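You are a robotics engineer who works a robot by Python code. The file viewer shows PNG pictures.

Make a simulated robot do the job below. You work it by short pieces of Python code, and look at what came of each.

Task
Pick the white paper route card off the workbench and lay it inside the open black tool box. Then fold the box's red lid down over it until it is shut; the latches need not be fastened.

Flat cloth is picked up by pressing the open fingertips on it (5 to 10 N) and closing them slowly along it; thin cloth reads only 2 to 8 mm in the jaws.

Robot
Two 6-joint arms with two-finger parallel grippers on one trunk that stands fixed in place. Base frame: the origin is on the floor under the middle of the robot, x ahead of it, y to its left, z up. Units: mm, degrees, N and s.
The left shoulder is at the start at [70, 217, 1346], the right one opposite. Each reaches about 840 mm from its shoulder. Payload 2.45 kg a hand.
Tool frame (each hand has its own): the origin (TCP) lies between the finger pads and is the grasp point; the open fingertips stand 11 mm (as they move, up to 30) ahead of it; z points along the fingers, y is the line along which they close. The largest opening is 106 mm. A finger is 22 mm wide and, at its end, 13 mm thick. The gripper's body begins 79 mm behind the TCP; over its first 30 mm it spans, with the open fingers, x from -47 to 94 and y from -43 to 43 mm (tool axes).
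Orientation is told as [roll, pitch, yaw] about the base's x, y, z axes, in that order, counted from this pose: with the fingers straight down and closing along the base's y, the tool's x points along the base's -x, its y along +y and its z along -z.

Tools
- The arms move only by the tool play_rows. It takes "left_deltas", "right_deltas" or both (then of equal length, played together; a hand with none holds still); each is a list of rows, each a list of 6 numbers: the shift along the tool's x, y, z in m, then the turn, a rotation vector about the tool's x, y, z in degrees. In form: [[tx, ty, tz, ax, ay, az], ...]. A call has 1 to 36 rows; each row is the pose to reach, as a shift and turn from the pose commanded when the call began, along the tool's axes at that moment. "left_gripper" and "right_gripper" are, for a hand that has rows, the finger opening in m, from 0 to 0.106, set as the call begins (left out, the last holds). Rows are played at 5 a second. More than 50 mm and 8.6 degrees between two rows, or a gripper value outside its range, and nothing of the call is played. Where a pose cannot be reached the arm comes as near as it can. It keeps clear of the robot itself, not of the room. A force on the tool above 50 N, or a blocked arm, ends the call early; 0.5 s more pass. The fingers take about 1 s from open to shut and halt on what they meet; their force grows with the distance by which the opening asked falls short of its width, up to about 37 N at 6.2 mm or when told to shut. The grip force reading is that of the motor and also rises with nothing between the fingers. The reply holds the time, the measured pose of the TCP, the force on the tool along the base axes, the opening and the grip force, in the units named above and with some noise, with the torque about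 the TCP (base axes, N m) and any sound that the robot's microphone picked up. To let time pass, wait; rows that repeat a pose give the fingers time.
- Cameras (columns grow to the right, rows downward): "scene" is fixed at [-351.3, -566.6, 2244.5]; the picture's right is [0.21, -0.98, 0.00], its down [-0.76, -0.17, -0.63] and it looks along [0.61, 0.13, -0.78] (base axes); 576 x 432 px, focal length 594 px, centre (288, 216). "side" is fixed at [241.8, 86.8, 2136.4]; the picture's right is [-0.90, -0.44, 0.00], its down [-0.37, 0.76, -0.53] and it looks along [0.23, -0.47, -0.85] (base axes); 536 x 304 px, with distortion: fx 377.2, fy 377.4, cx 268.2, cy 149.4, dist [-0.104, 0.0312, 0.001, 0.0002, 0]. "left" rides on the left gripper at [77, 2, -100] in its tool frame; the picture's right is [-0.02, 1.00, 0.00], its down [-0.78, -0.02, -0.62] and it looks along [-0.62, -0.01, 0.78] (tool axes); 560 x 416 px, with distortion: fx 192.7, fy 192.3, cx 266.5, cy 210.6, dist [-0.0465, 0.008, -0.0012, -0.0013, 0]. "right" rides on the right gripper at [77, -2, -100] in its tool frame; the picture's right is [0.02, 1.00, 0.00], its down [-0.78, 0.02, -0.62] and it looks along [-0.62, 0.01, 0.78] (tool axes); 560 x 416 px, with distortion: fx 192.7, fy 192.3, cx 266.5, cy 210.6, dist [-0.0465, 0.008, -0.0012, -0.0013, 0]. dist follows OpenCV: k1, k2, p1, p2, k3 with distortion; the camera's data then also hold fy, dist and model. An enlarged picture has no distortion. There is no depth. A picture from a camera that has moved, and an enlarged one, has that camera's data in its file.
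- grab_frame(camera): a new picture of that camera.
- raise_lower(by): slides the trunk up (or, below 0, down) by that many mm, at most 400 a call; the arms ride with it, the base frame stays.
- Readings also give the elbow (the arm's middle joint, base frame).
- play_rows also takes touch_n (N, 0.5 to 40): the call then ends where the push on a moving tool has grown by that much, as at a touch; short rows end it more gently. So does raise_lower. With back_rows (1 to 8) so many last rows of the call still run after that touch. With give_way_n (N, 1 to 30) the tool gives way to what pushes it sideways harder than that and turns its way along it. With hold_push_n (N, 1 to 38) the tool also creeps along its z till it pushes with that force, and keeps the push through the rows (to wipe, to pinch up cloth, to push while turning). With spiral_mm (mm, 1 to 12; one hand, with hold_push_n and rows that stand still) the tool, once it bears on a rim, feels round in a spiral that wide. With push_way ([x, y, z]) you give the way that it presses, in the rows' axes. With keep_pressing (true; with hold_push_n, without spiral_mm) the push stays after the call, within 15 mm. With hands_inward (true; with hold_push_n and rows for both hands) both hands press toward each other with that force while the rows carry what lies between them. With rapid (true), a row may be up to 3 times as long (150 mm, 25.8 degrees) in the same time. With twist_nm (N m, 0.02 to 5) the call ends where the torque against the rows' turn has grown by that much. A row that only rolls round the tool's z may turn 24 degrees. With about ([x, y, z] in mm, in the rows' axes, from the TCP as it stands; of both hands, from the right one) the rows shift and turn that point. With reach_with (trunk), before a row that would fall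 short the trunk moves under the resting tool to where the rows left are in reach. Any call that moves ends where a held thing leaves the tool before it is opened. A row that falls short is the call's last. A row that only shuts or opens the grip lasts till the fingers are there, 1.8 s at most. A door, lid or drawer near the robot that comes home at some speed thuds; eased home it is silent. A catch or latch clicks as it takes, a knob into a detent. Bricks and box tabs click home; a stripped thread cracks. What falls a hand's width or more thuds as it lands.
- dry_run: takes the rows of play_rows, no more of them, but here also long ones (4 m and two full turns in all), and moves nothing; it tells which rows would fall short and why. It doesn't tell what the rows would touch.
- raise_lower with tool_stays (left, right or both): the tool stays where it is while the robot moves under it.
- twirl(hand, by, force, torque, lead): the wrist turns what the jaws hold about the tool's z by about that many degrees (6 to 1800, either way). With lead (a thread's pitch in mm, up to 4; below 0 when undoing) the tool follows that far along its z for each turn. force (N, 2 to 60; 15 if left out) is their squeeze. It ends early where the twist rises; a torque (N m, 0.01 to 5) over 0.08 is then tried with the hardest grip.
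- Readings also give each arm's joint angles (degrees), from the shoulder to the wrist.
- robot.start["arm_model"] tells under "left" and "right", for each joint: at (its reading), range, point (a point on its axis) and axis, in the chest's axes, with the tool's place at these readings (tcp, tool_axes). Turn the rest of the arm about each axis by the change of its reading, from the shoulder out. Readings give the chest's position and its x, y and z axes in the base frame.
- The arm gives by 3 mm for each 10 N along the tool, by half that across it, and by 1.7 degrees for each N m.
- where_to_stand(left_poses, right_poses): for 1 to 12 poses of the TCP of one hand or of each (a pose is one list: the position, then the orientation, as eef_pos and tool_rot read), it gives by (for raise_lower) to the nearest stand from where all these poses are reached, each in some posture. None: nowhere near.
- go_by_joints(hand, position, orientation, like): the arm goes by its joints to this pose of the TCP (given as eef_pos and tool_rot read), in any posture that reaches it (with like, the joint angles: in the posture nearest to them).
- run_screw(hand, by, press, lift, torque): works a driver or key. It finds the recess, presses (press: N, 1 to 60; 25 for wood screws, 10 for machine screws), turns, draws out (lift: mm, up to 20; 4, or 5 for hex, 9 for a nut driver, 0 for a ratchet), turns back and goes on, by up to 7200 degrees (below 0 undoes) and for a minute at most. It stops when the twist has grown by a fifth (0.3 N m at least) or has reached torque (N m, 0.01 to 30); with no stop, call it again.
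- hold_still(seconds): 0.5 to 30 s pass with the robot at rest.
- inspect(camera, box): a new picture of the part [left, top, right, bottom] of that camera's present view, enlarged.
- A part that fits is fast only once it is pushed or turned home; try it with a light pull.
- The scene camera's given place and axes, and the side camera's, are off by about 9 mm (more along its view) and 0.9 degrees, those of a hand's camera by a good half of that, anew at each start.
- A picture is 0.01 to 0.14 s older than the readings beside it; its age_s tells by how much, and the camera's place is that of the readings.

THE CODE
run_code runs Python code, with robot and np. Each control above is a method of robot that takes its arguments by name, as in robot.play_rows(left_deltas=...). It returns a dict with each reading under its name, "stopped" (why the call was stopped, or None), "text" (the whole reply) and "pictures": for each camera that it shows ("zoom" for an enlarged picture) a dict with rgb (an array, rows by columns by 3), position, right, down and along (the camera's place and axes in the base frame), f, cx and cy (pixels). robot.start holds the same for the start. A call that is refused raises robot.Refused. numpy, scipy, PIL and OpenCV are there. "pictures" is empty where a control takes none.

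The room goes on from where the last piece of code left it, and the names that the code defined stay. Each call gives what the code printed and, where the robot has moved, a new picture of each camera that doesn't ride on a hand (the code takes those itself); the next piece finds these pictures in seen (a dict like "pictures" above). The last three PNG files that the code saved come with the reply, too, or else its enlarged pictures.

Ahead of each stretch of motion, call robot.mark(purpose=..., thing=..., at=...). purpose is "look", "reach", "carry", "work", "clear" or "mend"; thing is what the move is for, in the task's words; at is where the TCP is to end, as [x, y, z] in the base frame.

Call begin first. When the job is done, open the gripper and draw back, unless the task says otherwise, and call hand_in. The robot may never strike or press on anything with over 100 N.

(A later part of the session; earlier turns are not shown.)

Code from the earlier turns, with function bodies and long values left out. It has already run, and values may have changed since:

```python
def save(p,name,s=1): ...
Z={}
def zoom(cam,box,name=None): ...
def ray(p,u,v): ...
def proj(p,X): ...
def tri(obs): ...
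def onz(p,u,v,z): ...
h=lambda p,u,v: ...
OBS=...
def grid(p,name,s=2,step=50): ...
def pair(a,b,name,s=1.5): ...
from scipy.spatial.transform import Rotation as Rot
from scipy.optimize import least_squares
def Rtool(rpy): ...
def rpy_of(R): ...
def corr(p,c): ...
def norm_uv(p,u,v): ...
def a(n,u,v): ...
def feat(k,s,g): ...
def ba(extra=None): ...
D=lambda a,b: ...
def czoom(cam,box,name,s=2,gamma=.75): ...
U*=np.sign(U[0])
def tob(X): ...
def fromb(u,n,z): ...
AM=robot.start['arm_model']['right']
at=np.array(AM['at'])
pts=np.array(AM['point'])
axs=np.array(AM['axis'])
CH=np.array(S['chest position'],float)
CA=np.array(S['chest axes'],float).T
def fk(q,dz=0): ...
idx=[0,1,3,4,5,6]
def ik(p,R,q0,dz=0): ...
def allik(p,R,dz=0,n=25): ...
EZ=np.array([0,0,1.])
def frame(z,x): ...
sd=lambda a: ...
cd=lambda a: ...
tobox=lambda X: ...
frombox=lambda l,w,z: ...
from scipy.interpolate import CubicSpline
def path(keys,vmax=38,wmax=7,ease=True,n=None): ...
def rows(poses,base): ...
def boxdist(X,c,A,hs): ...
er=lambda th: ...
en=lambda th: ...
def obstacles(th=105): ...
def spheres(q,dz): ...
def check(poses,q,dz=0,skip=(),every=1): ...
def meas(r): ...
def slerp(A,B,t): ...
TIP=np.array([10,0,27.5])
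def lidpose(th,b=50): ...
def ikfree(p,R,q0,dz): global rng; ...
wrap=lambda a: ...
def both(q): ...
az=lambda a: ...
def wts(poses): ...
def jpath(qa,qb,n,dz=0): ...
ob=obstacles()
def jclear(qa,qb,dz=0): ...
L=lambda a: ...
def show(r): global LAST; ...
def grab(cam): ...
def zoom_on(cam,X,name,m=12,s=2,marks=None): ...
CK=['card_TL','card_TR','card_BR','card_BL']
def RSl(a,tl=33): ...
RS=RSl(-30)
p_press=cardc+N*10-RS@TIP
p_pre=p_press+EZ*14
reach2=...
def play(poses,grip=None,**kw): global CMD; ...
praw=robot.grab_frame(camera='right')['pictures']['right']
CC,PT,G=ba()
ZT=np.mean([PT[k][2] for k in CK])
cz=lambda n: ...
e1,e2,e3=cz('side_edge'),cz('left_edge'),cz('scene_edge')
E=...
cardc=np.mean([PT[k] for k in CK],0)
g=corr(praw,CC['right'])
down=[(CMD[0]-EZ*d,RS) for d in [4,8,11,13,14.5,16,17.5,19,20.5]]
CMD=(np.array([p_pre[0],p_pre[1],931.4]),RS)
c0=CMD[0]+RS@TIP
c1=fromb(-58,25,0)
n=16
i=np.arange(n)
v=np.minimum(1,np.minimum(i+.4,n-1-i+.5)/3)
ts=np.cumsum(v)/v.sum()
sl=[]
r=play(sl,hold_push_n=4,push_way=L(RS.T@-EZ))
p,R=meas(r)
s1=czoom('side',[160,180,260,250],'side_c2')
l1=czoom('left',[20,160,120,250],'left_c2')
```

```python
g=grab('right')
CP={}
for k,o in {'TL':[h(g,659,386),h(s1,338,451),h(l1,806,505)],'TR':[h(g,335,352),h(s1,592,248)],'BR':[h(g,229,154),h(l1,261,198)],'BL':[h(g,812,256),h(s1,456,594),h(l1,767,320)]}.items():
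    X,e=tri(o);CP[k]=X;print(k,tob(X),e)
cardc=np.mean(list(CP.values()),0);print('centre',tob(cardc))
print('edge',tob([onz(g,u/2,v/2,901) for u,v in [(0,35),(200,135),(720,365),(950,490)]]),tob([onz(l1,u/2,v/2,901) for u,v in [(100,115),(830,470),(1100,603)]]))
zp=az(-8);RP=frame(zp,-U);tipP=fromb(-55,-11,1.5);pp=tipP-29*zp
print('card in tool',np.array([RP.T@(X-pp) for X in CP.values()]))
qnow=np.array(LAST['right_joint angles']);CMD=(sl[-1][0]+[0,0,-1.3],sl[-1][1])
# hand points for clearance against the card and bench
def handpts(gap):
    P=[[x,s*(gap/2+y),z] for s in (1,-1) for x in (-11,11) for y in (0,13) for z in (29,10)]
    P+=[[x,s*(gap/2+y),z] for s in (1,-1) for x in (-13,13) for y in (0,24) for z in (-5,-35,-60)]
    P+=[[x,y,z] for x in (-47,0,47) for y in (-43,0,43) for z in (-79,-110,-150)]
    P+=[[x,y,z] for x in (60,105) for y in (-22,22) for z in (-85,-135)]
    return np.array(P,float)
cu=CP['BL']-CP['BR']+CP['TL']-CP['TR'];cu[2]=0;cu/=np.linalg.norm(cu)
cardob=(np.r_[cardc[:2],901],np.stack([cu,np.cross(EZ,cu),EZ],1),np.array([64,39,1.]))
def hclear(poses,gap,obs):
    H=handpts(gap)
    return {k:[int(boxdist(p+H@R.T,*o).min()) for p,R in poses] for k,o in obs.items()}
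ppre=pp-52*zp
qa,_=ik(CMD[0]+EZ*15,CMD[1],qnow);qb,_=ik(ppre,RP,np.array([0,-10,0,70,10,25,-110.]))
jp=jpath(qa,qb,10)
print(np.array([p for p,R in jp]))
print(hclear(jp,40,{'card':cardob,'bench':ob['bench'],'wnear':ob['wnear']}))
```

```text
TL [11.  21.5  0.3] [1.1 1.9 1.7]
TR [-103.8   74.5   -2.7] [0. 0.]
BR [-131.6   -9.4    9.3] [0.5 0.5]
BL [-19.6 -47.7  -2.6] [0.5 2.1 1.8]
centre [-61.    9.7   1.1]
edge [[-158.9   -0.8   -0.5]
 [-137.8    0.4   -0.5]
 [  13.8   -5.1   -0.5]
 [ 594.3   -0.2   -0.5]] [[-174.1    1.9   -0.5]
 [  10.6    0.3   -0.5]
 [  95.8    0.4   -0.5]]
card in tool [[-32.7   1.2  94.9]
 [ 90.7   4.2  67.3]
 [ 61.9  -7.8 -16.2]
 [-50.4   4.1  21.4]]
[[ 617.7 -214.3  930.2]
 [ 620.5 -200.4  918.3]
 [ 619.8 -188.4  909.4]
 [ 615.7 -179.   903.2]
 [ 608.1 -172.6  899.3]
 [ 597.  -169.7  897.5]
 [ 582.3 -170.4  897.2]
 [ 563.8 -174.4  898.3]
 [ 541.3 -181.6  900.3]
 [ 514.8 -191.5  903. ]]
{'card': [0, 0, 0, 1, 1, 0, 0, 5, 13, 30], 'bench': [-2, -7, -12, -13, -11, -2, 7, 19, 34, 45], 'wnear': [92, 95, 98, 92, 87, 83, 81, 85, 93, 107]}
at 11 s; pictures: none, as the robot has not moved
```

```python
CP['BR']=onz(g,229/2,154/2,901.5);cardc=np.mean(list(CP.values()),0);print(tob(CP['BR']),tob(cardc))
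cu=CP['BL']-CP['BR']+CP['TL']-CP['TR'];cu[2]=0;cu/=np.linalg.norm(cu)
cardob=(np.r_[cardc[:2],901],np.stack([cu,np.cross(EZ,cu),EZ],1),np.array([64,39,1.]))
pm,Rm=meas(LAST);pf,Rf,_=fk(qnow);print('model off',pm-pf,np.degrees(Rot.from_matrix(Rm@Rf.T).as_rotvec()))
CH=CH+(pm-pf)
T28=np.array([0,0,28.])
def wristpath(tips,W,q,dz=0,T=T28):
    out=[];Q=[]
    for X,w in zip(tips,W):
        def f(x):
            a,B,_=fk(np.r_[x[0],x[1],0,x[2],w],dz);return a+B@T-X
        x=least_squares(f,q[[0,1,3]]).x;q=np.r_[x[0],x[1],0,x[2],w];out.append(fk(q,dz)[:2]);Q.append(q)
    return out,np.array(Q)
def steps(poses,base):
    P=[base]+list(poses)
    return max(np.linalg.norm(P[i+1][0]-P[i][0]) for i in range(len(poses))),max(np.degrees(Rot.from_matrix(P[i+1][1]@P[i][1].T).magnitude()) for i in range(len(poses)))
def easing(n,k=3):
    i=np.arange(n);v=np.minimum(1,np.minimum(i+.6,n-1-i+.5)/k);return np.cumsum(v)/v.sum()
tipP=fromb(-52,-11,1.0);pp=tipP-29.5*zp;ppre=pp-42*zp
qa,_=ik(*CMD,qnow);qb,_=ik(ppre,RP,np.array([0,-10,0,70,10,25,-110.]))
ta=CMD[0]+CMD[1]@T28;tb=ppre+RP@T28;d=tb-ta
cs=CubicSpline([0,.12,.35,.62,.85,1],[ta,ta+EZ*20+d*.02,ta+EZ*37+d*.35,ta+EZ*38+d*.85,ta+EZ*17+d*1.04,tb],bc_type='natural')
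ts=easing(21)
swing,Q=wristpath(cs(ts),[qa[4:]+(qb[4:]-qa[4:])*max(0,(t-.04)/.96) for t in ts],qa)
swing[-1]=(ppre,RP)
print(np.round(Q[:,idx]));print(steps(swing,CMD))
print(hclear(swing,36,{'card':cardob,'bench':ob['bench'],'wnear':ob['wnear']}))
print(robot.dry_run(right_deltas=rows(swing+[(pp,RP)],CMD))['text'])
```

```text
[-133.7    1.2    0. ] [-61.5  12.4  -1.2]
model off [ 2.2  0.2 -3.5] [-0.1  0.1  0. ]
[[  14.   -1.   90.   -7.  -71.   10.]
 [  14.   -1.   91.   -7.  -71.   10.]
 [  10.   -1.   95.   -6.  -67.    4.]
 [   7.   -0.   98.   -5.  -61.   -3.]
 [   3.   -0.  101.   -4.  -56.  -10.]
 [  -1.    0.  103.   -2.  -50.  -17.]
 [  -4.    0.  105.   -1.  -45.  -24.]
 [  -7.    0.  106.    0.  -39.  -31.]
 [ -10.    0.  107.    1.  -34.  -38.]
 [ -13.   -0.  107.    3.  -28.  -45.]
 [ -15.   -1.  107.    4.  -23.  -52.]
 [ -17.   -2.  106.    5.  -17.  -59.]
 [ -18.   -3.  105.    6.  -12.  -66.]
 [ -19.   -4.  103.    7.   -6.  -73.]
 [ -20.   -5.  100.    9.   -1.  -80.]
 [ -20.   -6.   97.   10.    5.  -87.]
 [ -19.   -7.   94.   11.   10.  -94.]
 [ -18.   -8.   90.   12.   16. -101.]
 [ -16.   -8.   86.   13.   20. -107.]
 [ -15.   -9.   83.   14.   23. -110.]
 [ -15.   -9.   83.   14.   24. -111.]]
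(np.float64(9.484614466293497), np.float64(8.494928989535602))
{'card': [0, 4, 11, 15, 18, 19, 18, 18, 17, 16, 17, 19, 21, 23, 23, 23, 23, 22, 22, 23, 23], 'bench': [0, 5, 11, 16, 19, 21, 23, 26, 29, 33, 37, 41, 43, 45, 46, 46, 45, 42, 40, 38, 38], 'wnear': [88, 88, 85, 79, 75, 73, 74, 76, 77, 75, 75, 76, 78, 81, 84, 88, 91, 95, 99, 101, 102]}
every row is in reach
at 11 s; pictures: scene, side
```

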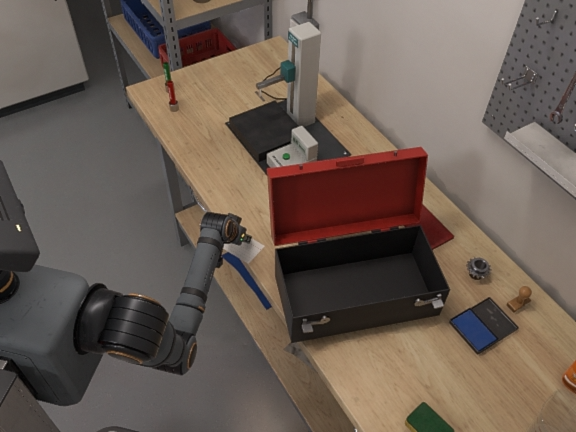

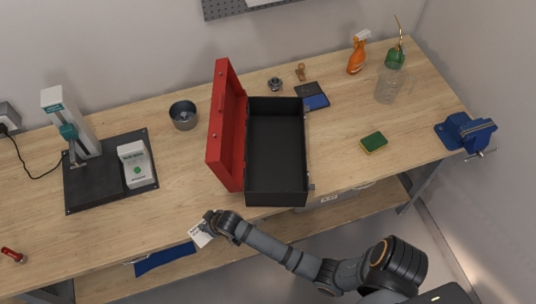

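```python
best=None
for n in (22,23,24):
    ts=easing(n);W=[qa[4:]+(qb[4:]-qa[4:])*max(0,(t-.04)/.96) for t in ts];m=min(abs(w[1]) for w in W)
    if best is None or m>best[0]: best=(m,ts,W)
m,ts,W=best
swing,Q=wristpath(cs(ts),W,qa);swing[-1]=(ppre,RP);print(len(ts),m,steps(swing,CMD))
dr=robot.dry_run(right_deltas=rows(swing+[(pp,RP)],CMD))['text'];print(dr)
if dr.startswith('every'):
    robot.mark(purpose='reach',thing='white paper route card',at=L(pp))
    r=play(swing)
    save(grab('right'),'r.png',2)
    s1=czoom('side',[170,195,260,260],'side_c3')
    l1=czoom('left',[20,155,120,245],'left_c3')
```

```text
24 1.9294542353522246 (np.float64(8.13170355970022), np.float64(7.384654499988385))
every row is in reach
t 16.6 stopped None
  right_eef_pos [525.9, -190.4, 902.1]
  right_tool_rot [-90.0, 0.1, 82.0]
  right_ft_force [0.3, 0.6, 1.0]
  right_ft_torque [-0.03, 0.01, 0.0]
  right_finger_gap 23.6
  right_grip_force 0.1
  right_joint angles [-14.9, -8.7, 0.0, 82.3, 13.8, 24.4, -111.0]
  chest position [2.4, -0.4, 1344.9]
  > right joints allow a turn about the tool's z of: [280.0, -60.0]
  off goal [-0.4  0.3 -0.4] [-0.1  0.  -0. ]
at 17 s; pictures: scene, side, r.png, side_c3.png, left_c3.png
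```

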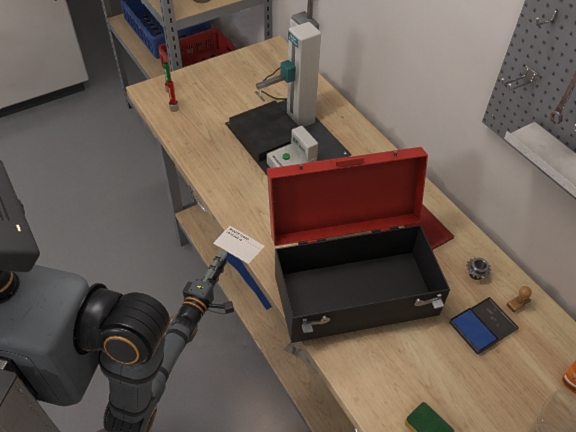

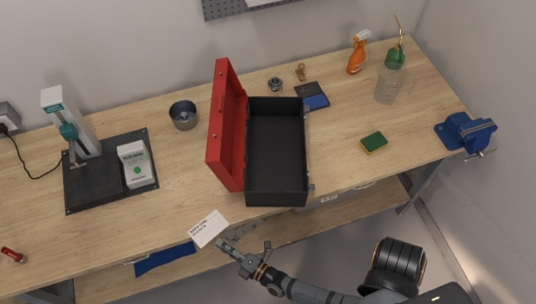

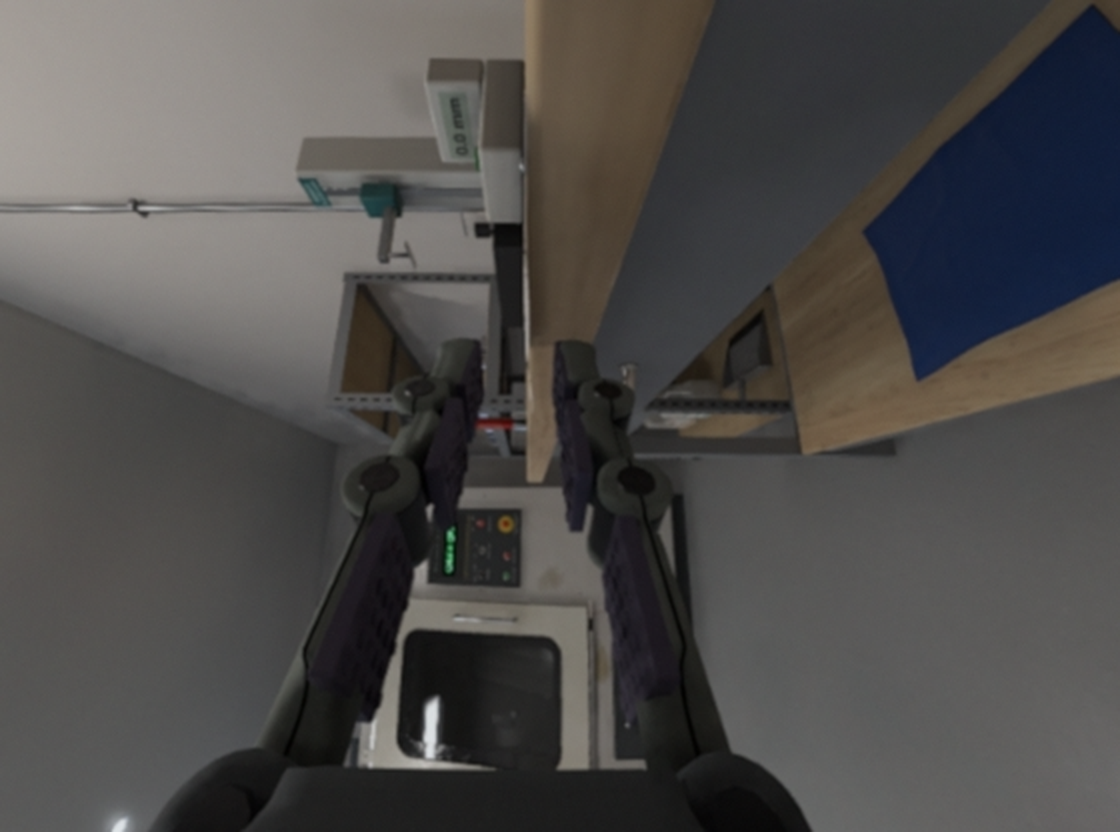

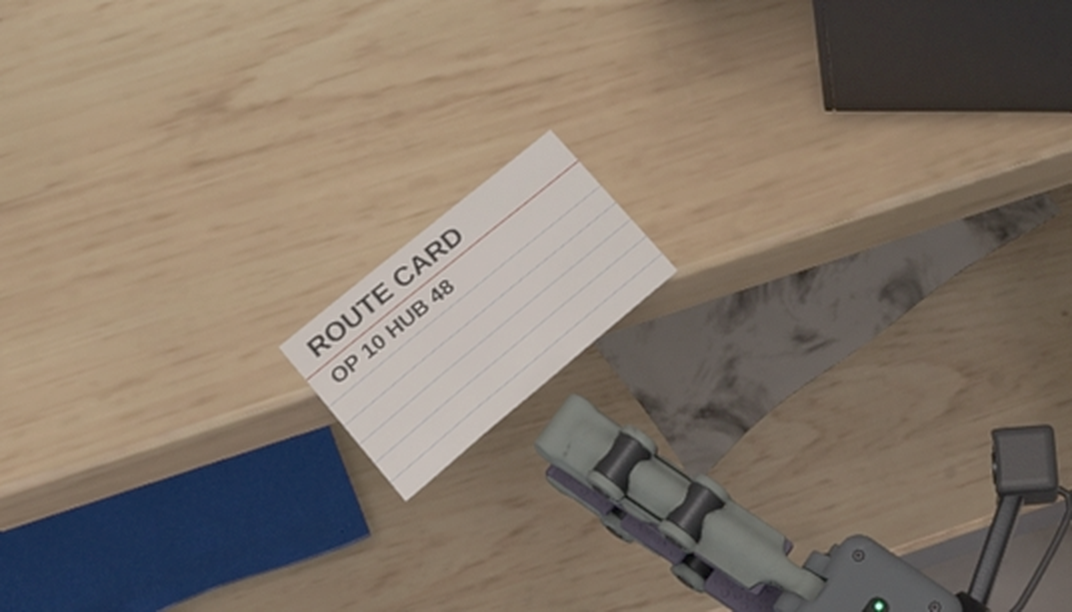

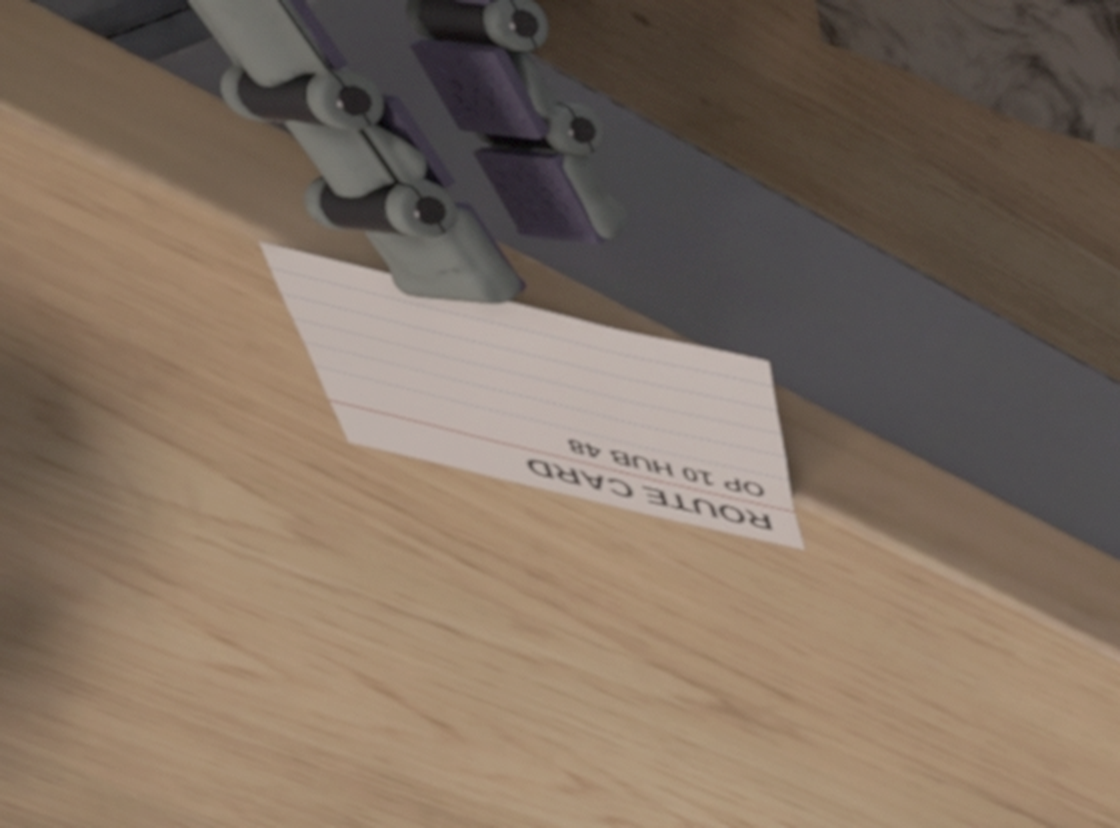

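```python
pp=ppre+41*zp-EZ*2
r=play([(ppre+(pp-ppre)*t,RP) for t in easing(5,2)])
z1=czoom('right',[200,110,320,230],'right_pinch')
l1=czoom('left',[20,155,120,245],'left_c3')
```

```text
t 18.2 stopped None
  right_eef_pos [566.2, -196.4, 899.0]
  right_tool_rot [-89.9, 0.0, 82.0]
  right_ft_force [0.3, 0.0, -0.2]
  right_ft_torque [-0.02, 0.0, -0.02]
  right_finger_gap 23.6
  right_grip_force 0.1
  right_joint angles [-7.4, -6.9, 0.0, 75.3, 17.5, 24.0, -112.8]
  chest position [2.6, -0.4, 1344.9]
  > right joints allow a turn about the tool's z of: [280.0, -60.0]
  off goal [-0.7  0.  -1.5] [ 0.   0.1 -0. ]
at 18 s; pictures: scene, side, right_pinch.png, left_c3.png
```

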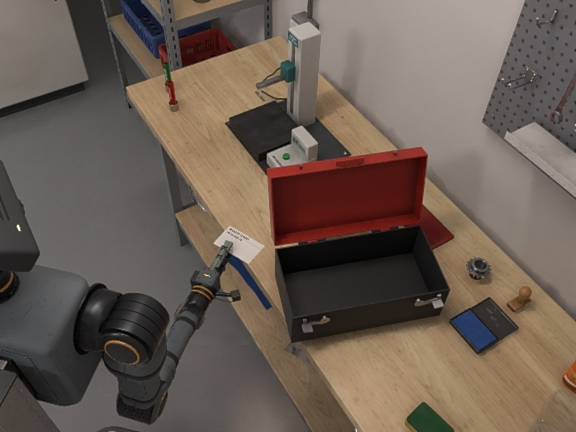

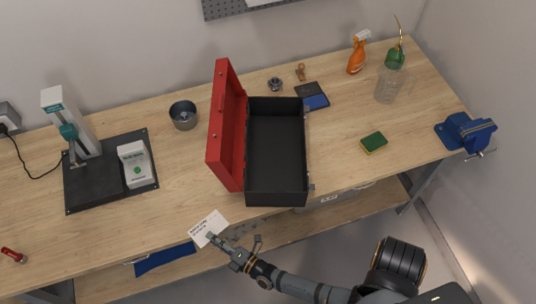

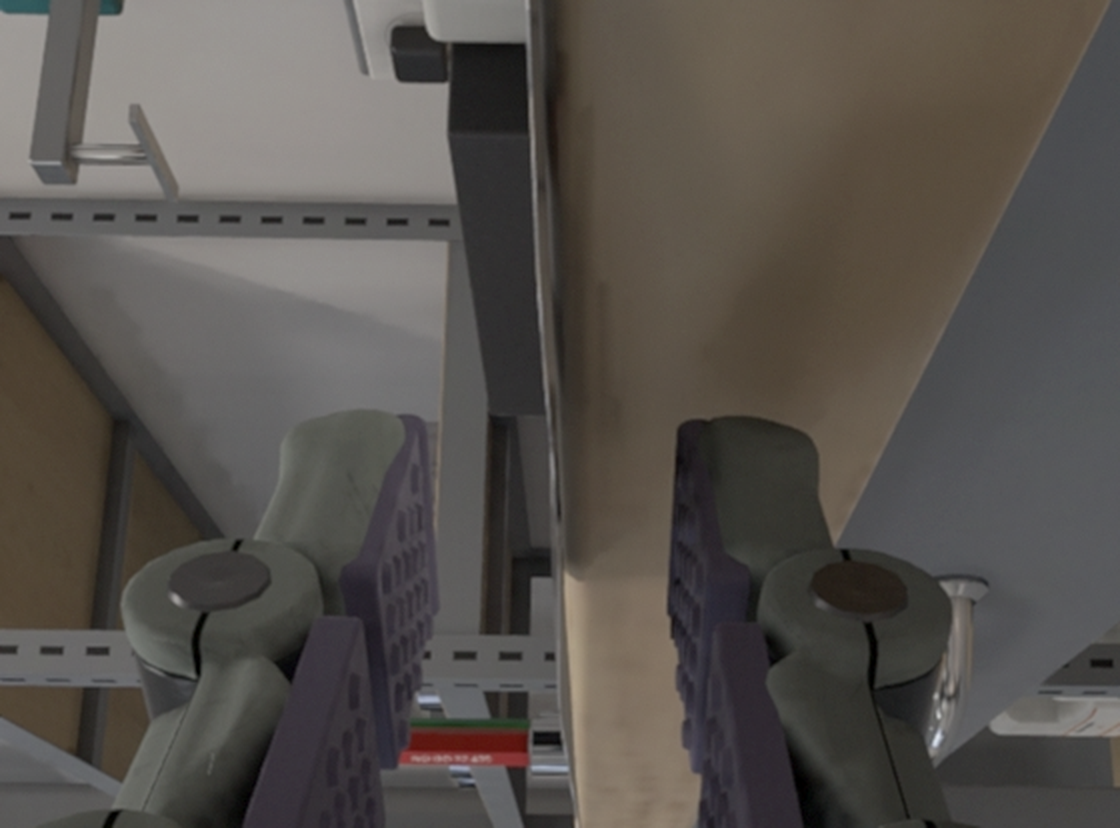

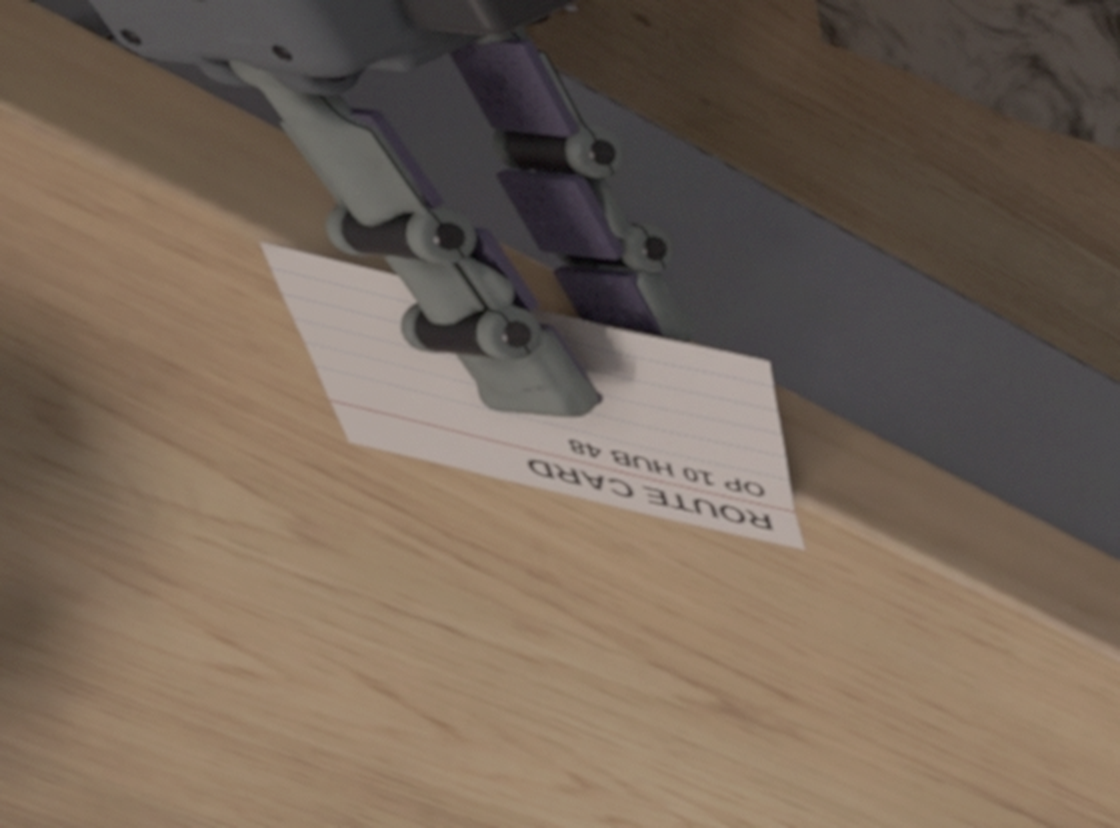

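```python
pg=pp+EZ*0.8
r=play([(pg,RP)]*3,grip=0)
z1=czoom('right',[200,70,320,230],'right_pinch')
s1=czoom('side',[170,195,260,260],'side_c3')
```

```text
t 19.6 stopped None
  right_eef_pos [566.0, -197.0, 902.3]
  right_tool_rot [-89.9, 0.1, 82.0]
  right_ft_force [0.5, -1.1, 0.0]
  right_ft_torque [0.0, -0.01, 0.01]
  right_finger_gap 1.1
  right_grip_force 36.9
  right_joint angles [-7.5, -7.1, 0.0, 75.7, 17.6, 23.7, -113.2]
  chest position [2.6, -0.4, 1344.9]
  > right joints allow a turn about the tool's z of: [280.0, -60.0]
  off goal [-0.9 -0.6  1. ] [-0.1  0.1 -0. ]
at 20 s; pictures: scene, side, right_pinch.png, side_c3.png
```

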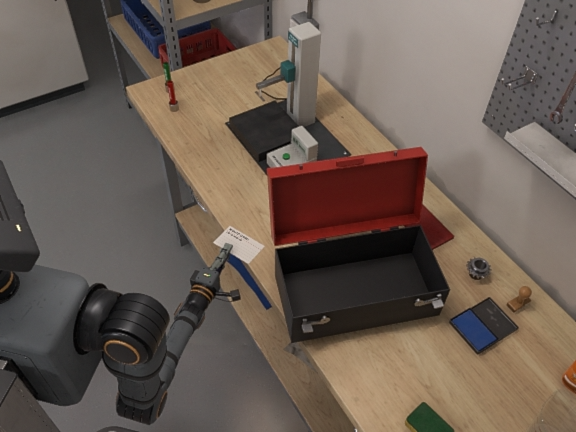

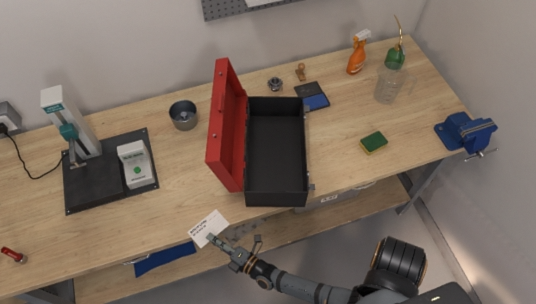

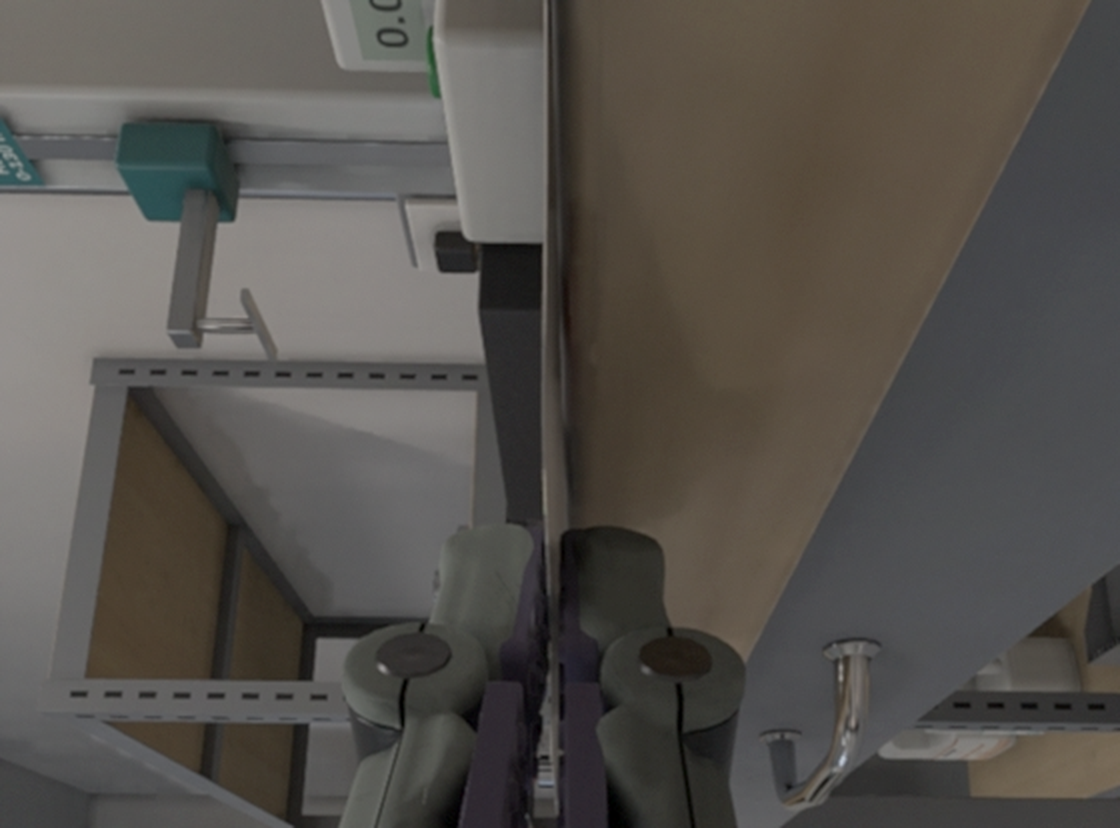

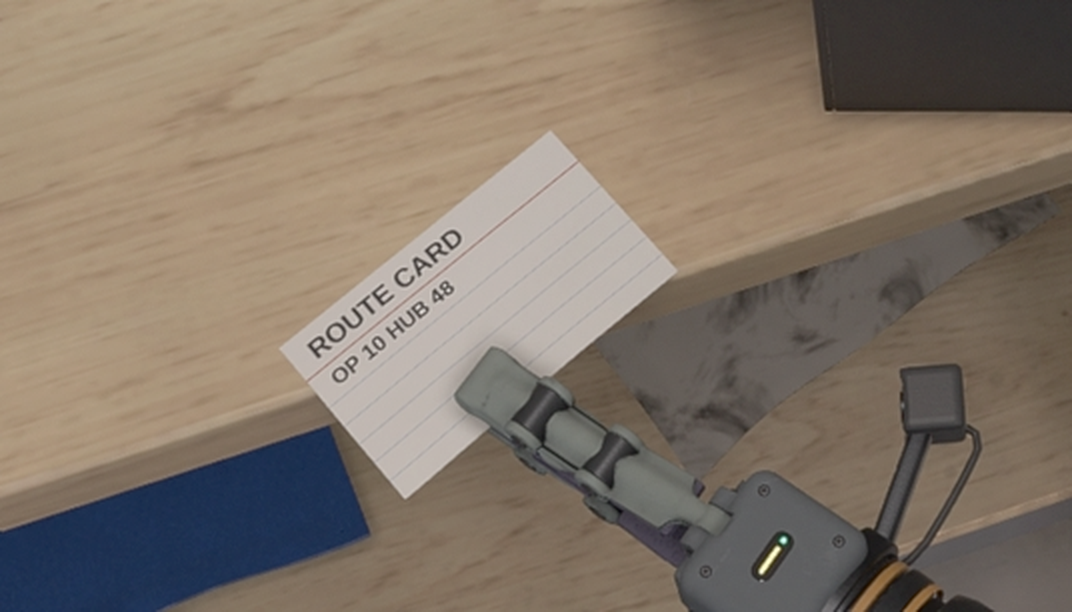

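```python
BL=(PT['rim_hinge_far']-PT['rim_hinge_near']+PT['rim_latch_far']-PT['rim_latch_near']);BL[2]=0;BL/=np.linalg.norm(BL);BW=np.cross(EZ,BL);B0=PT['rim_hinge_near'].copy();B0[2]=1026.3
AB=np.stack([BL,BW,EZ],1);ob=obstacles()
pm,Rm=meas(LAST)
CT=np.array([Rm.T@(onz(s1,u/2,v/2,902)-pm) for u,v in [(279,348),(551,128),(678,272),(405,499)]]);print(CT)
far=(CT[0]+CT[1])/2;ex=CT[1]-CT[0];ex/=np.linalg.norm(ex);RC=frame(np.cross(ex,[0,1,0]),ex)
def Rcard(a,pitch): return frame(az(a)*cd(pitch)-EZ*sd(pitch),az(a-90))@RC.T
ZF=904
RL=Rcard(-75,45);fe=frombox(265,-108,0);fe[2]=ZF;pL=fe-RL@far
qnow=np.array(LAST['right_joint angles'])
qL,e=ik(pL,RL,np.array([10,38,0,81,-3,-71,-25.]));print(pL,tobox(pL),qL,e)
def handpts(gap,card=False):
    P=[[x,s*(gap/2+y),z] for s in (1,-1) for x in (-11,11) for y in (0,13) for z in (29,10)]
    P+=[[x,s*(gap/2+y),z] for s in (1,-1) for x in (-13,13) for y in (0,24) for z in (-5,-35,-60)]
    P+=[[x,y,z] for x in (-47,0,47) for y in (-43,0,43) for z in np.arange(-79,-260,-15)]
    P+=[[-75,y,z] for y in (-22,22) for z in (-115,-135,-160)]
    P+=[[x,y,z] for x in (60,97) for y in (-18,18) for z in (-80,-100,-125)]+[[85,0,-145]]
    if card: P+=[CT[i]+(CT[(i+1)%4]-CT[i])*t for i in range(4) for t in np.arange(0,1,.125)]
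    return np.array(P,float)
def hclear(poses,gap,obs,card=False):
    H=handpts(gap,card)
    for k,o in obs.items(): print('  ',k,[int(boxdist(p+H@R.T,*o).min()) for p,R in poses])
def jspline(Qk,dz=0,vmax=34,wmax=6.5,qmax=9):
    Qk=np.array(Qk);F=[fk(q,dz) for q in Qk]
    dd=lambda a,b,qa,qb:max(np.linalg.norm(a[0]-b[0])/vmax,np.degrees(Rot.from_matrix(a[1]@b[1].T).magnitude())/wmax,abs(qa-qb).max()/qmax)
    s=np.r_[0,np.cumsum([dd(F[i],F[i+1],Qk[i],Qk[i+1]) for i in range(len(Qk)-1)])]
    cs=CubicSpline(s,Qk,bc_type='natural');ss=np.linspace(0,s[-1],120);QQ=cs(ss);FF=[fk(q,dz) for q in QQ]
    c=np.r_[0,np.cumsum([dd(FF[i],FF[i+1],QQ[i],QQ[i+1]) for i in range(len(ss)-1)])]
    n=int(np.ceil(c[-1]+3));Q=cs(np.interp(easing(n)*c[-1],c,ss))
    return [fk(q,dz)[:2] for q in Q],Q
q0,_=ik(*CMD,qnow)
pLpre=pL+EZ*22-BL*6
keys=[(np.array([548,-205,955.]),Rcard(-21,4),[-12,-5,0,95,15,3,-105]),
      (np.array([495,-275,1085.]),Rcard(-34,17),[-20,10,0,128,10,-35,-80]),
      (np.array([468,-395,1130.]),Rcard(-56,30),[-10,45,0,125,0,-60,-35]),
      (np.array([497,-505,1070.]),Rcard(-70,41),[5,48,0,105,0,-78,-22]),
      (pLpre,RL,qL)]
Qk=[q0]
for p,R,qq in keys:
    q,e=ik(p,R,np.array(qq,float));print(np.round(q[idx]),round(e,1));Qk.append(q)
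```

```text
[[-31.7   0.1  96.3]
 [ 91.9   0.3  66.2]
 [ 72.8   0.4  -8. ]
 [-49.6   0.2  22.6]]
[ 537.5 -574.4  965. ] [207.1 -87.2 -61.3] [  6.7  40.    0.   85.2   0.4 -66.3 -16.3] 2.841902236294918e-13
[ -16.   -8.   96.   42.    8. -138.] 0.0
[-22.  -7. 133. -29. -40. -64.] 0.0
[-12.  45. 138.  -9. -88. -19.] 0.0
[ -6.  57. 115.   9. -83.  -6.] 0.0
[  6.  42.  89.   3. -70. -16.] 0.0
at 20 s; pictures: none, as the robot has not moved
```

```python
_,Q1=wristpath([np.array([574,-207,955.])],[np.array([10,9,-105.])],q0)
_,Q2=wristpath([np.array([522,-275,1078.])],[np.array([-10,-37,-72.])],Qk[2])
Qk[1]=Q1[0];Qk[2]=Q2[0]
Qk[3],e=ik(np.array([474,-392,1118.]),Rcard(-54,29),Qk[3]);print(e)
Qk[4],e=ik(np.array([503,-505,1065.]),Rcard(-70,41),Qk[4]);print(e)
carry,Q=jspline(Qk);carry[-1]=(pLpre,RL)
for (p,R),q in zip(carry,Q): print(p,np.round(q[idx]),'az %.0f pitch %.0f roll %.0f'%(np.degrees(np.arctan2(R[1,2],R[0,2])),-np.degrees(np.arcsin(R[2,2])),np.degrees(np.arcsin(R[2,0]))))
print(len(carry),steps(carry,CMD))
hclear(carry+[(pL,RL)],1,ob,True)
check(carry,q0,every=4,skip=('bench',))
print(robot.dry_run(right_deltas=rows(carry+[(pL,RL)],CMD))['text'])
```

```text
2.687386076921434e-13
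3.3598688876750413e-13
[ 565.5 -195.7  906. ] [  -8.   -7.   77.   17.   22. -113.] az -8 pitch 0 roll -0
[ 561.1 -194.7  918.8] [ -10.   -7.   82.   15.   19. -111.] az -6 pitch 0 roll -0
[ 553.  -197.9  939.6] [ -14.   -6.   90.   12.   14. -108.] az -4 pitch 1 roll 0
[ 542.7 -211.   963.2] [ -17.   -2.   98.    9.    7. -103.] az -2 pitch 2 roll 3
[ 532.7 -229.2  985. ] [-20.   4. 106.   5.  -1. -98.] az 1 pitch 5 roll 7
[ 524.4 -244.  1004. ] [-22.  12. 113.   2.  -8. -93.] az 3 pitch 8 roll 12
[ 516.8 -255.8 1023.1] [-24.  19. 119.  -1. -15. -88.] az 4 pitch 11 roll 17
[ 509.  -265.1 1044.5] [-26.  28. 125.  -4. -23. -83.] az 4 pitch 14 roll 22
[ 500.8 -271.9 1069.1] [-27.  36. 131.  -8. -31. -76.] az 3 pitch 17 roll 27
[ 492.4 -277.  1095.8] [-28.  44. 136. -11. -40. -70.] az -1 pitch 18 roll 30
[ 484.  -283.1 1123.3] [-28.  48. 141. -15. -49. -63.] az -5 pitch 17 roll 31
[ 476.5 -292.4 1146.3] [-27.  50. 145. -18. -56. -57.] az -10 pitch 16 roll 29
[ 471.  -302.5 1160.5] [-26.  50. 146. -20. -62. -52.] az -14 pitch 14 roll 26
[ 466.7 -313.1 1169.3] [-25.  49. 147. -21. -66. -48.] az -18 pitch 14 roll 22
[ 463.4 -323.8 1173.7] [-24.  47. 148. -22. -69. -44.] az -22 pitch 14 roll 18
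[ 461.  -334.5 1174.3] [-22.  45. 148. -22. -73. -41.] az -25 pitch 15 roll 13
[ 459.8 -344.8 1171.1] [-21.  44. 147. -22. -75. -37.] az -28 pitch 16 roll 9
[ 460.  -354.9 1164.2] [-19.  42. 146. -21. -78. -34.] az -31 pitch 18 roll 5
[ 462.1 -364.9 1153.5] [-18.  41. 144. -19. -80. -30.] az -33 pitch 21 roll 0
[ 466.4 -375.7 1138.7] [-16.  41. 141. -17. -82. -26.] az -36 pitch 24 roll -3
[ 473.1 -389.9 1120.3] [-13.  42. 137. -13. -84. -22.] az -38 pitch 28 roll -6
[ 481.4 -412.1 1100.5] [-11.  45. 132.  -7. -85. -17.] az -41 pitch 32 roll -8
[ 488.8 -440.4 1085.6] [ -9.  49. 126.  -1. -85. -13.] az -45 pitch 35 roll -8
[ 495.3 -471.  1075.3] [ -6.  52. 120.   4. -84. -10.] az -49 pitch 38 roll -8
[ 502.2 -501.8 1066.1] [ -4.  53. 114.   7. -83.  -9.] az -52 pitch 39 roll -9
[ 510.7 -530.4 1052.5] [ -1.  52. 107.   7. -80.  -9.] az -54 pitch 41 roll -9
[ 520.5 -552.9 1030.8] [  2.  49. 100.   6. -76. -11.] az -55 pitch 42 roll -10
[ 528.7 -564.5 1007.5] [  4.  45.  94.   4. -73. -14.] az -56 pitch 43 roll -10
[ 533.4 -568.2  992.2] [  5.  43.  91.   3. -71. -15.] az -56 pitch 43 roll -10
[ 534.9 -569.   987. ] [  6.  42.  89.   3. -70. -16.] az -56 pitch 43 roll -10
30 (np.float64(32.899614694087376), np.float64(6.2901413753600774))
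   lid [125, 114, 94, 65, 33, 6, -2, -11, -17, -13, -2, 4, 7, 8, 4, 3, 10, 15, 17, 16, 14, 14, 19, 31, 40, 44, 44, 41, 35, 32, 27]
   wnear [84, 83, 79, 64, 46, 32, 28, 46, 68, 78, 97, 109, 115, 118, 120, 119, 116, 110, 102, 89, 73, 58, 60, 58, 64, 73, 73, 68, 62, 60, 48]
   wfar [414, 417, 417, 408, 395, 385, 379, 376, 377, 381, 385, 385, 381, 375, 366, 356, 346, 334, 322, 309, 294, 275, 253, 227, 195, 164, 139, 126, 121, 120, 114]
   whinge [83, 83, 78, 64, 45, 31, 27, 46, 67, 78, 97, 109, 115, 118, 119, 119, 114, 106, 93, 75, 52, 27, 15, 25, 35, 39, 38, 36, 33, 32, 24]
   wlatch [181, 178, 169, 148, 124, 107, 100, 106, 119, 139, 156, 166, 169, 170, 168, 164, 158, 150, 138, 116, 94, 75, 59, 46, 35, 29, 27, 11, 11, 11, 8]
   latch [206, 200, 185, 163, 136, 118, 110, 119, 132, 150, 165, 174, 178, 178, 176, 172, 166, 159, 140, 118, 97, 80, 68, 63, 63, 49, 33, 26, 24, 21, 14]
   bench [3, 11, 28, 49, 67, 82, 93, 107, 125, 148, 177, 203, 220, 232, 238, 240, 237, 230, 217, 200, 177, 151, 132, 119, 108, 92, 69, 45, 29, 24, 2]
0 [ 565.5 -195.7  906. ] [  -8   -7   77   17   22 -113] dq 2 err 0.0 82 wnear cam
4 [ 532.7 -229.2  985. ] [-20   4 106   5  -1 -98] dq 8 err 0.0 45 wnear cam
8 [ 500.8 -271.9 1069.1] [-27  36 131  -8 -31 -76] dq 9 err 0.0 62 lid fing
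11 [ 476.5 -292.4 1146.3] [-27  48 144 -18 -55 -58] dq 6 err 2.9 61 lid fing
12 [ 471.  -302.5 1160.5] [-25  40 144 -21 -57 -60] dq 8 err 11.5 56 lid fing
13 [ 466.7 -313.1 1169.3] [-23  34 144 -24 -59 -60] dq 6 err 16.0 54 lid fing
14 [ 463.4 -323.8 1173.7] [-21  30 144 -26 -62 -58] dq 4 err 17.4 56 lid fing
15 [ 461.  -334.5 1174.3] [-20  29 144 -27 -66 -54] dq 4 err 16.3 60 lid fing
16 [ 459.8 -344.8 1171.1] [-19  30 144 -26 -70 -48] dq 6 err 12.9 65 lid fing
17 [ 460.  -354.9 1164.2] [-18  35 144 -24 -75 -40] dq 8 err 7.0 71 lid fing
20 [ 473.1 -389.9 1120.3] [-13  42 137 -13 -84 -22] dq 4 err 0.0 69 lid fing
24 [ 502.2 -501.8 1066.1] [ -4  53 114   7 -83  -9] dq 6 err 0.0 66 wlatch cam
28 [ 533.4 -568.2  992.2] [  5  43  91   3 -71 -15] dq 4 err 0.0 5 wlatch cam
29 [ 534.9 -569.   987. ] [  6  42  89   3 -70 -16] dq 1 err 0.0 2 wlatch cam
right hand would fall short: row 12, 13, 14, 15, 16, 17, 18 (row 12: joint 3 at its end (1 is at the shoulder); short by 3.0 mm and 1.0 degrees; another posture of the arm reaches the last pose; with reach_with the robot looks for a place from which the rows are in reach)
at 20 s; pictures: scene, side
```

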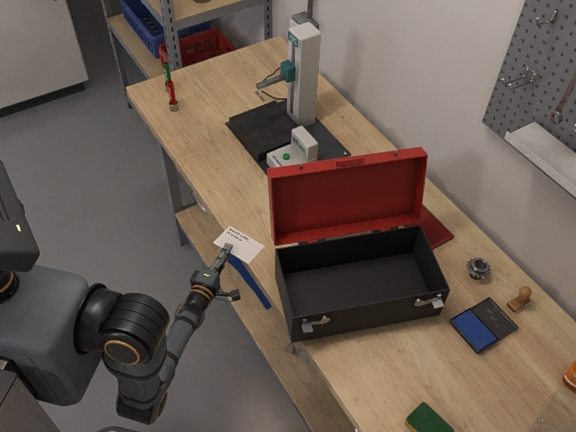

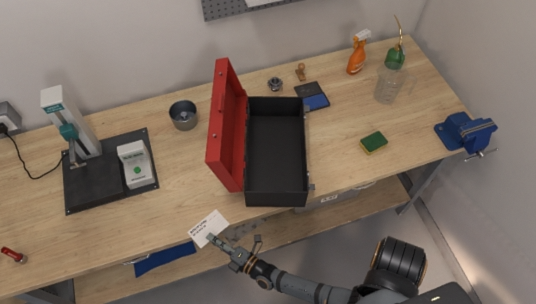

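```python
import time
H=handpts(1,True);Ho=handpts(30,True)
res=[]
for a in range(-96,-74,3):
  for pit in (45,50):
    for w in range(-130,-90,3):
        R=Rcard(a,pit);fe=frombox(262,w,0);fe[2]=ZF;p=fe-R@far
        res.append((round(min(boxdist(p+Ho@R.T,*o).min() for k,o in ob.items() if k!='bench'),1),a,pit,w))
print(sorted(res)[::-1][:8])
def fkv(Q,dz=0):
    n=len(Q);R=np.tile(np.eye(3),(n,1,1));t=np.zeros((n,3));J=[]
    for i in range(7):
        J.append(R@pts[i]+t)
        if i==2: continue
        Ri=Rot.from_rotvec(np.outer(np.radians(Q[:,i]-at[i]),axs[i]/np.linalg.norm(axs[i]))).as_matrix()
        t=t+np.einsum('nij,nj->ni',R,pts[i]-Ri@pts[i]);R=R@Ri
    w=lambda X:X@CA.T+CH+[0,0,dz]
    return w(R@np.array(AM['tcp'])+t),CA@R@np.array(AM['tool_axes']).T,w(np.array(J))
def optpath(Qi,H,obs,margin,dz=0,wq=1.5,it=40):
    n=len(Qi);lo=np.array([-60,-8,0,10,-160,-110,-165.]);hi=np.array([165,68,0,139,160,50,165.])
    def clr(P,R):
        X=(P[:,None]+np.einsum('nij,kj->nki',R,H)).reshape(-1,3)
        return np.array([boxdist(X,*o).reshape(len(P),-1).min(1) for o in obs.values()])
    P,R,_=fkv(Qi,dz);c=clr(P,R);k=np.arange(n)
    want=np.minimum(margin,np.minimum(c[:,:1]+10*k,c[:,-1:]+2*k[::-1]))
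    def f(x):
        Q=Qi.copy();Q[1:-1][:,idx]=x.reshape(-1,6);P,R,_=fkv(Q,dz)
        F=np.hstack([P,wq*Q[:,idx],120*R.reshape(n,9)])
        return np.r_[.5*np.diff(F,axis=0).ravel(),1.2*np.diff(F,2,axis=0).ravel(),2*np.maximum(0,want-clr(P,R)).ravel(),15*np.maximum(0,np.maximum(lo-Q,Q-hi)).ravel()]
    s=least_squares(f,Qi[1:-1][:,idx].ravel(),max_nfev=it)
    Q=Qi.copy();Q[1:-1][:,idx]=s.x.reshape(-1,6);return Q
_,a,pit,w=sorted([x for x in res if x[2]==45])[-1]
RL=Rcard(a,pit);fe=frombox(262,w,0);fe[2]=ZF;pL=fe-RL@far;pLpre=pL+EZ*18-BL*3
qLp,e=ik(pLpre,RL,qL);print(a,pit,w,qLp,e)
Qi=np.vstack([q0,Q[2:-2:2],qLp]);t0=time.time()
Qo=optpath(Qi,H,ob,42,it=25);print(time.time()-t0)
carry,Q=jspline(Qo);carry[-1]=(pLpre,RL)
for (p,R),q in zip(carry,Q): print(p,np.round(q[idx]),'az %.0f pitch %.0f roll %.0f'%(np.degrees(np.arctan2(R[1,2],R[0,2])),-np.degrees(np.arcsin(R[2,2])),np.degrees(np.arcsin(R[2,0]))))
print(len(carry),steps(carry,CMD))
hclear(carry+[(pL,RL)],1,ob,True)
print(robot.dry_run(right_deltas=rows(carry+[(pL,RL)],CMD))['text'])
```

```text
[(np.float64(19.4), -75, 50, -94), (np.float64(18.4), -75, 50, -97), (np.float64(18.1), -78, 50, -100), (np.float64(17.4), -78, 50, -103), (np.float64(17.0), -81, 50, -106), (np.float64(16.7), -81, 50, -109), (np.float64(16.5), -75, 50, -91), (np.float64(16.5), -75, 45, -97)]
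-75 45 -97 [  8.3  39.4   0.   87.3   0.2 -69.7 -17.4] 9.543867772486001e-13
2.1160669326782227
[ 563.3 -196.   905. ] [  -8.   -7.   77.   17.   23. -113.] az -7 pitch -0 roll 0
[ 553.5 -194.9  915.3] [ -11.   -7.   82.   13.   21. -110.] az -6 pitch -0 roll 1
[ 536.6 -193.9  932.9] [ -16.   -7.   90.    8.   17. -106.] az -4 pitch -0 roll 2
[ 516.3 -193.6  954.5] [ -21.   -7.   98.    1.   13. -100.] az -3 pitch 0 roll 3
[ 495.5 -195.5  977.4] [-27.  -7. 107.  -8.   9. -93.] az -2 pitch 1 roll 5
[ 476.  -200.8  999.5] [-31.  -7. 115. -16.   4. -86.] az -2 pitch 2 roll 6
[ 458.8 -210.2 1020. ] [-36.  -8. 122. -25.   1. -79.] az -4 pitch 4 roll 7
[ 444.  -225.2 1039.3] [-39.  -8. 128. -33.  -4. -71.] az -7 pitch 5 roll 8
[ 432.3 -246.6 1056.2] [-41.  -7. 133. -42. -11. -62.] az -11 pitch 7 roll 8
[ 424.2 -272.2 1069.2] [-42.  -4. 137. -48. -19. -54.] az -17 pitch 9 roll 8
[ 420.2 -296.4 1077.8] [-41.  -1. 139. -51. -28. -47.] az -22 pitch 10 roll 8
[ 419.7 -318.4 1083.6] [-39.   4. 140. -53. -37. -42.] az -27 pitch 11 roll 7
[ 422.1 -339.2 1088. ] [-36.   8. 139. -52. -45. -38.] az -32 pitch 12 roll 7
[ 427.9 -360.  1090.8] [-32.  13. 138. -50. -54. -35.] az -36 pitch 13 roll 6
[ 438.7 -382.7 1090.8] [-27.  19. 136. -46. -63. -32.] az -41 pitch 14 roll 4
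[ 454.2 -409.8 1087.9] [-21.  26. 132. -39. -71. -28.] az -45 pitch 17 roll 2
[ 470.8 -437.4 1082. ] [-15.  31. 127. -32. -77. -25.] az -50 pitch 21 roll 1
[ 487.3 -463.4 1071.2] [-10.  35. 121. -25. -79. -22.] az -53 pitch 25 roll -1
[ 502.5 -488.2 1056.4] [ -5.  37. 114. -18. -80. -19.] az -55 pitch 29 roll -3
[ 516.  -511.4 1037.9] [ -1.  39. 107. -12. -78. -18.] az -56 pitch 33 roll -5
[ 528.3 -533.  1016.7] [  3.  39. 100.  -7. -75. -17.] az -57 pitch 37 roll -6
[ 537.8 -550.5  998.1] [  6.  39.  93.  -3. -72. -17.] az -56 pitch 41 roll -8
[ 543.2 -560.9  986.7] [  8.  39.  89.  -1. -70. -17.] az -56 pitch 43 roll -9
[ 544.8 -564.3  983. ] [  8.  39.  87.   0. -70. -17.] az -56 pitch 43 roll -10
24 (np.float64(32.65968972738513), np.float64(6.0709008464780005))
   lid [125, 114, 96, 74, 55, 47, 42, 39, 48, 47, 38, 21, 24, 33, 38, 40, 40, 37, 34, 30, 28, 23, 21, 21, 16]
   wnear [83, 81, 77, 73, 66, 55, 43, 39, 40, 44, 43, 39, 38, 45, 44, 39, 45, 38, 36, 42, 45, 51, 55, 57, 46]
   wfar [415, 418, 424, 431, 435, 437, 434, 427, 413, 395, 377, 361, 345, 327, 307, 281, 254, 226, 198, 173, 151, 133, 123, 120, 117]
   whinge [82, 80, 76, 72, 65, 54, 43, 41, 51, 53, 47, 39, 40, 44, 45, 43, 38, 33, 29, 24, 22, 22, 21, 21, 17]
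   wlatch [180, 174, 165, 156, 148, 141, 134, 123, 114, 108, 105, 93, 86, 83, 74, 64, 53, 43, 40, 36, 25, 23, 22, 21, 18]
   latch [206, 197, 185, 173, 165, 157, 150, 139, 129, 123, 113, 99, 89, 84, 76, 68, 64, 60, 50, 38, 27, 26, 28, 26, 23]
   bench [3, 13, 31, 53, 76, 98, 118, 132, 142, 148, 155, 160, 163, 165, 163, 156, 146, 130, 110, 86, 60, 38, 24, 20, 2]
every row is in reach
at 20 s; pictures: scene, side
```

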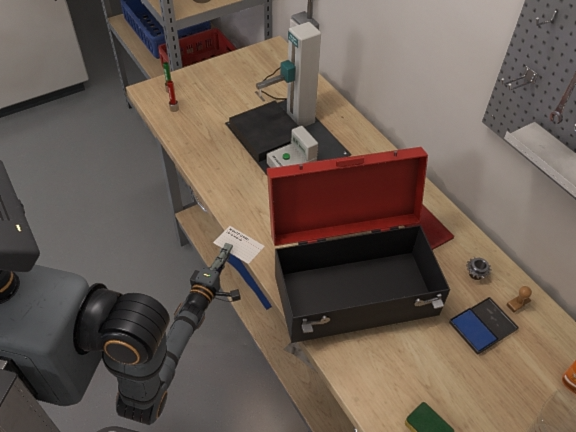

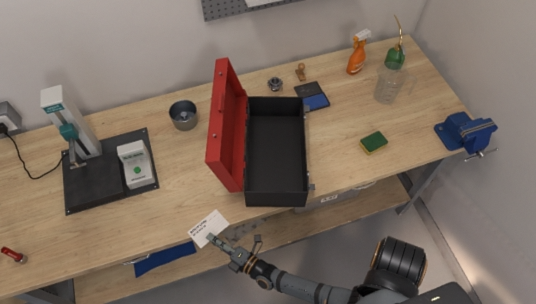

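```python
robot.mark(purpose='carry',thing='white paper route card',at=L(pL))
r=play(carry)
save(grab('right'),'r.png',2)
s1=czoom('side',[205,85,335,215],'side_c4')
c1=czoom('scene',[290,200,460,340],'scene_c4')
```

```text
t 25.2 stopped None
  right_eef_pos [544.6, -565.3, 982.2]
  right_tool_rot [-45.9, -9.3, 24.7]
  right_ft_force [0.9, -0.7, 0.1]
  right_ft_torque [-0.01, -0.05, 0.0]
  right_finger_gap 1.1
  right_grip_force 37.5
  right_joint angles [8.1, 39.2, 0.0, 87.2, -0.4, -69.4, -17.2]
  chest position [3.1, 0.1, 1345.1]
  > right joints allow a turn about the tool's z of: [190.0, -150.0]
  off goal [-0.2 -1.  -0.8] [-0.2  0.2 -0.2]
at 25 s; pictures: scene, side, r.png, side_c4.png, scene_c4.png
```

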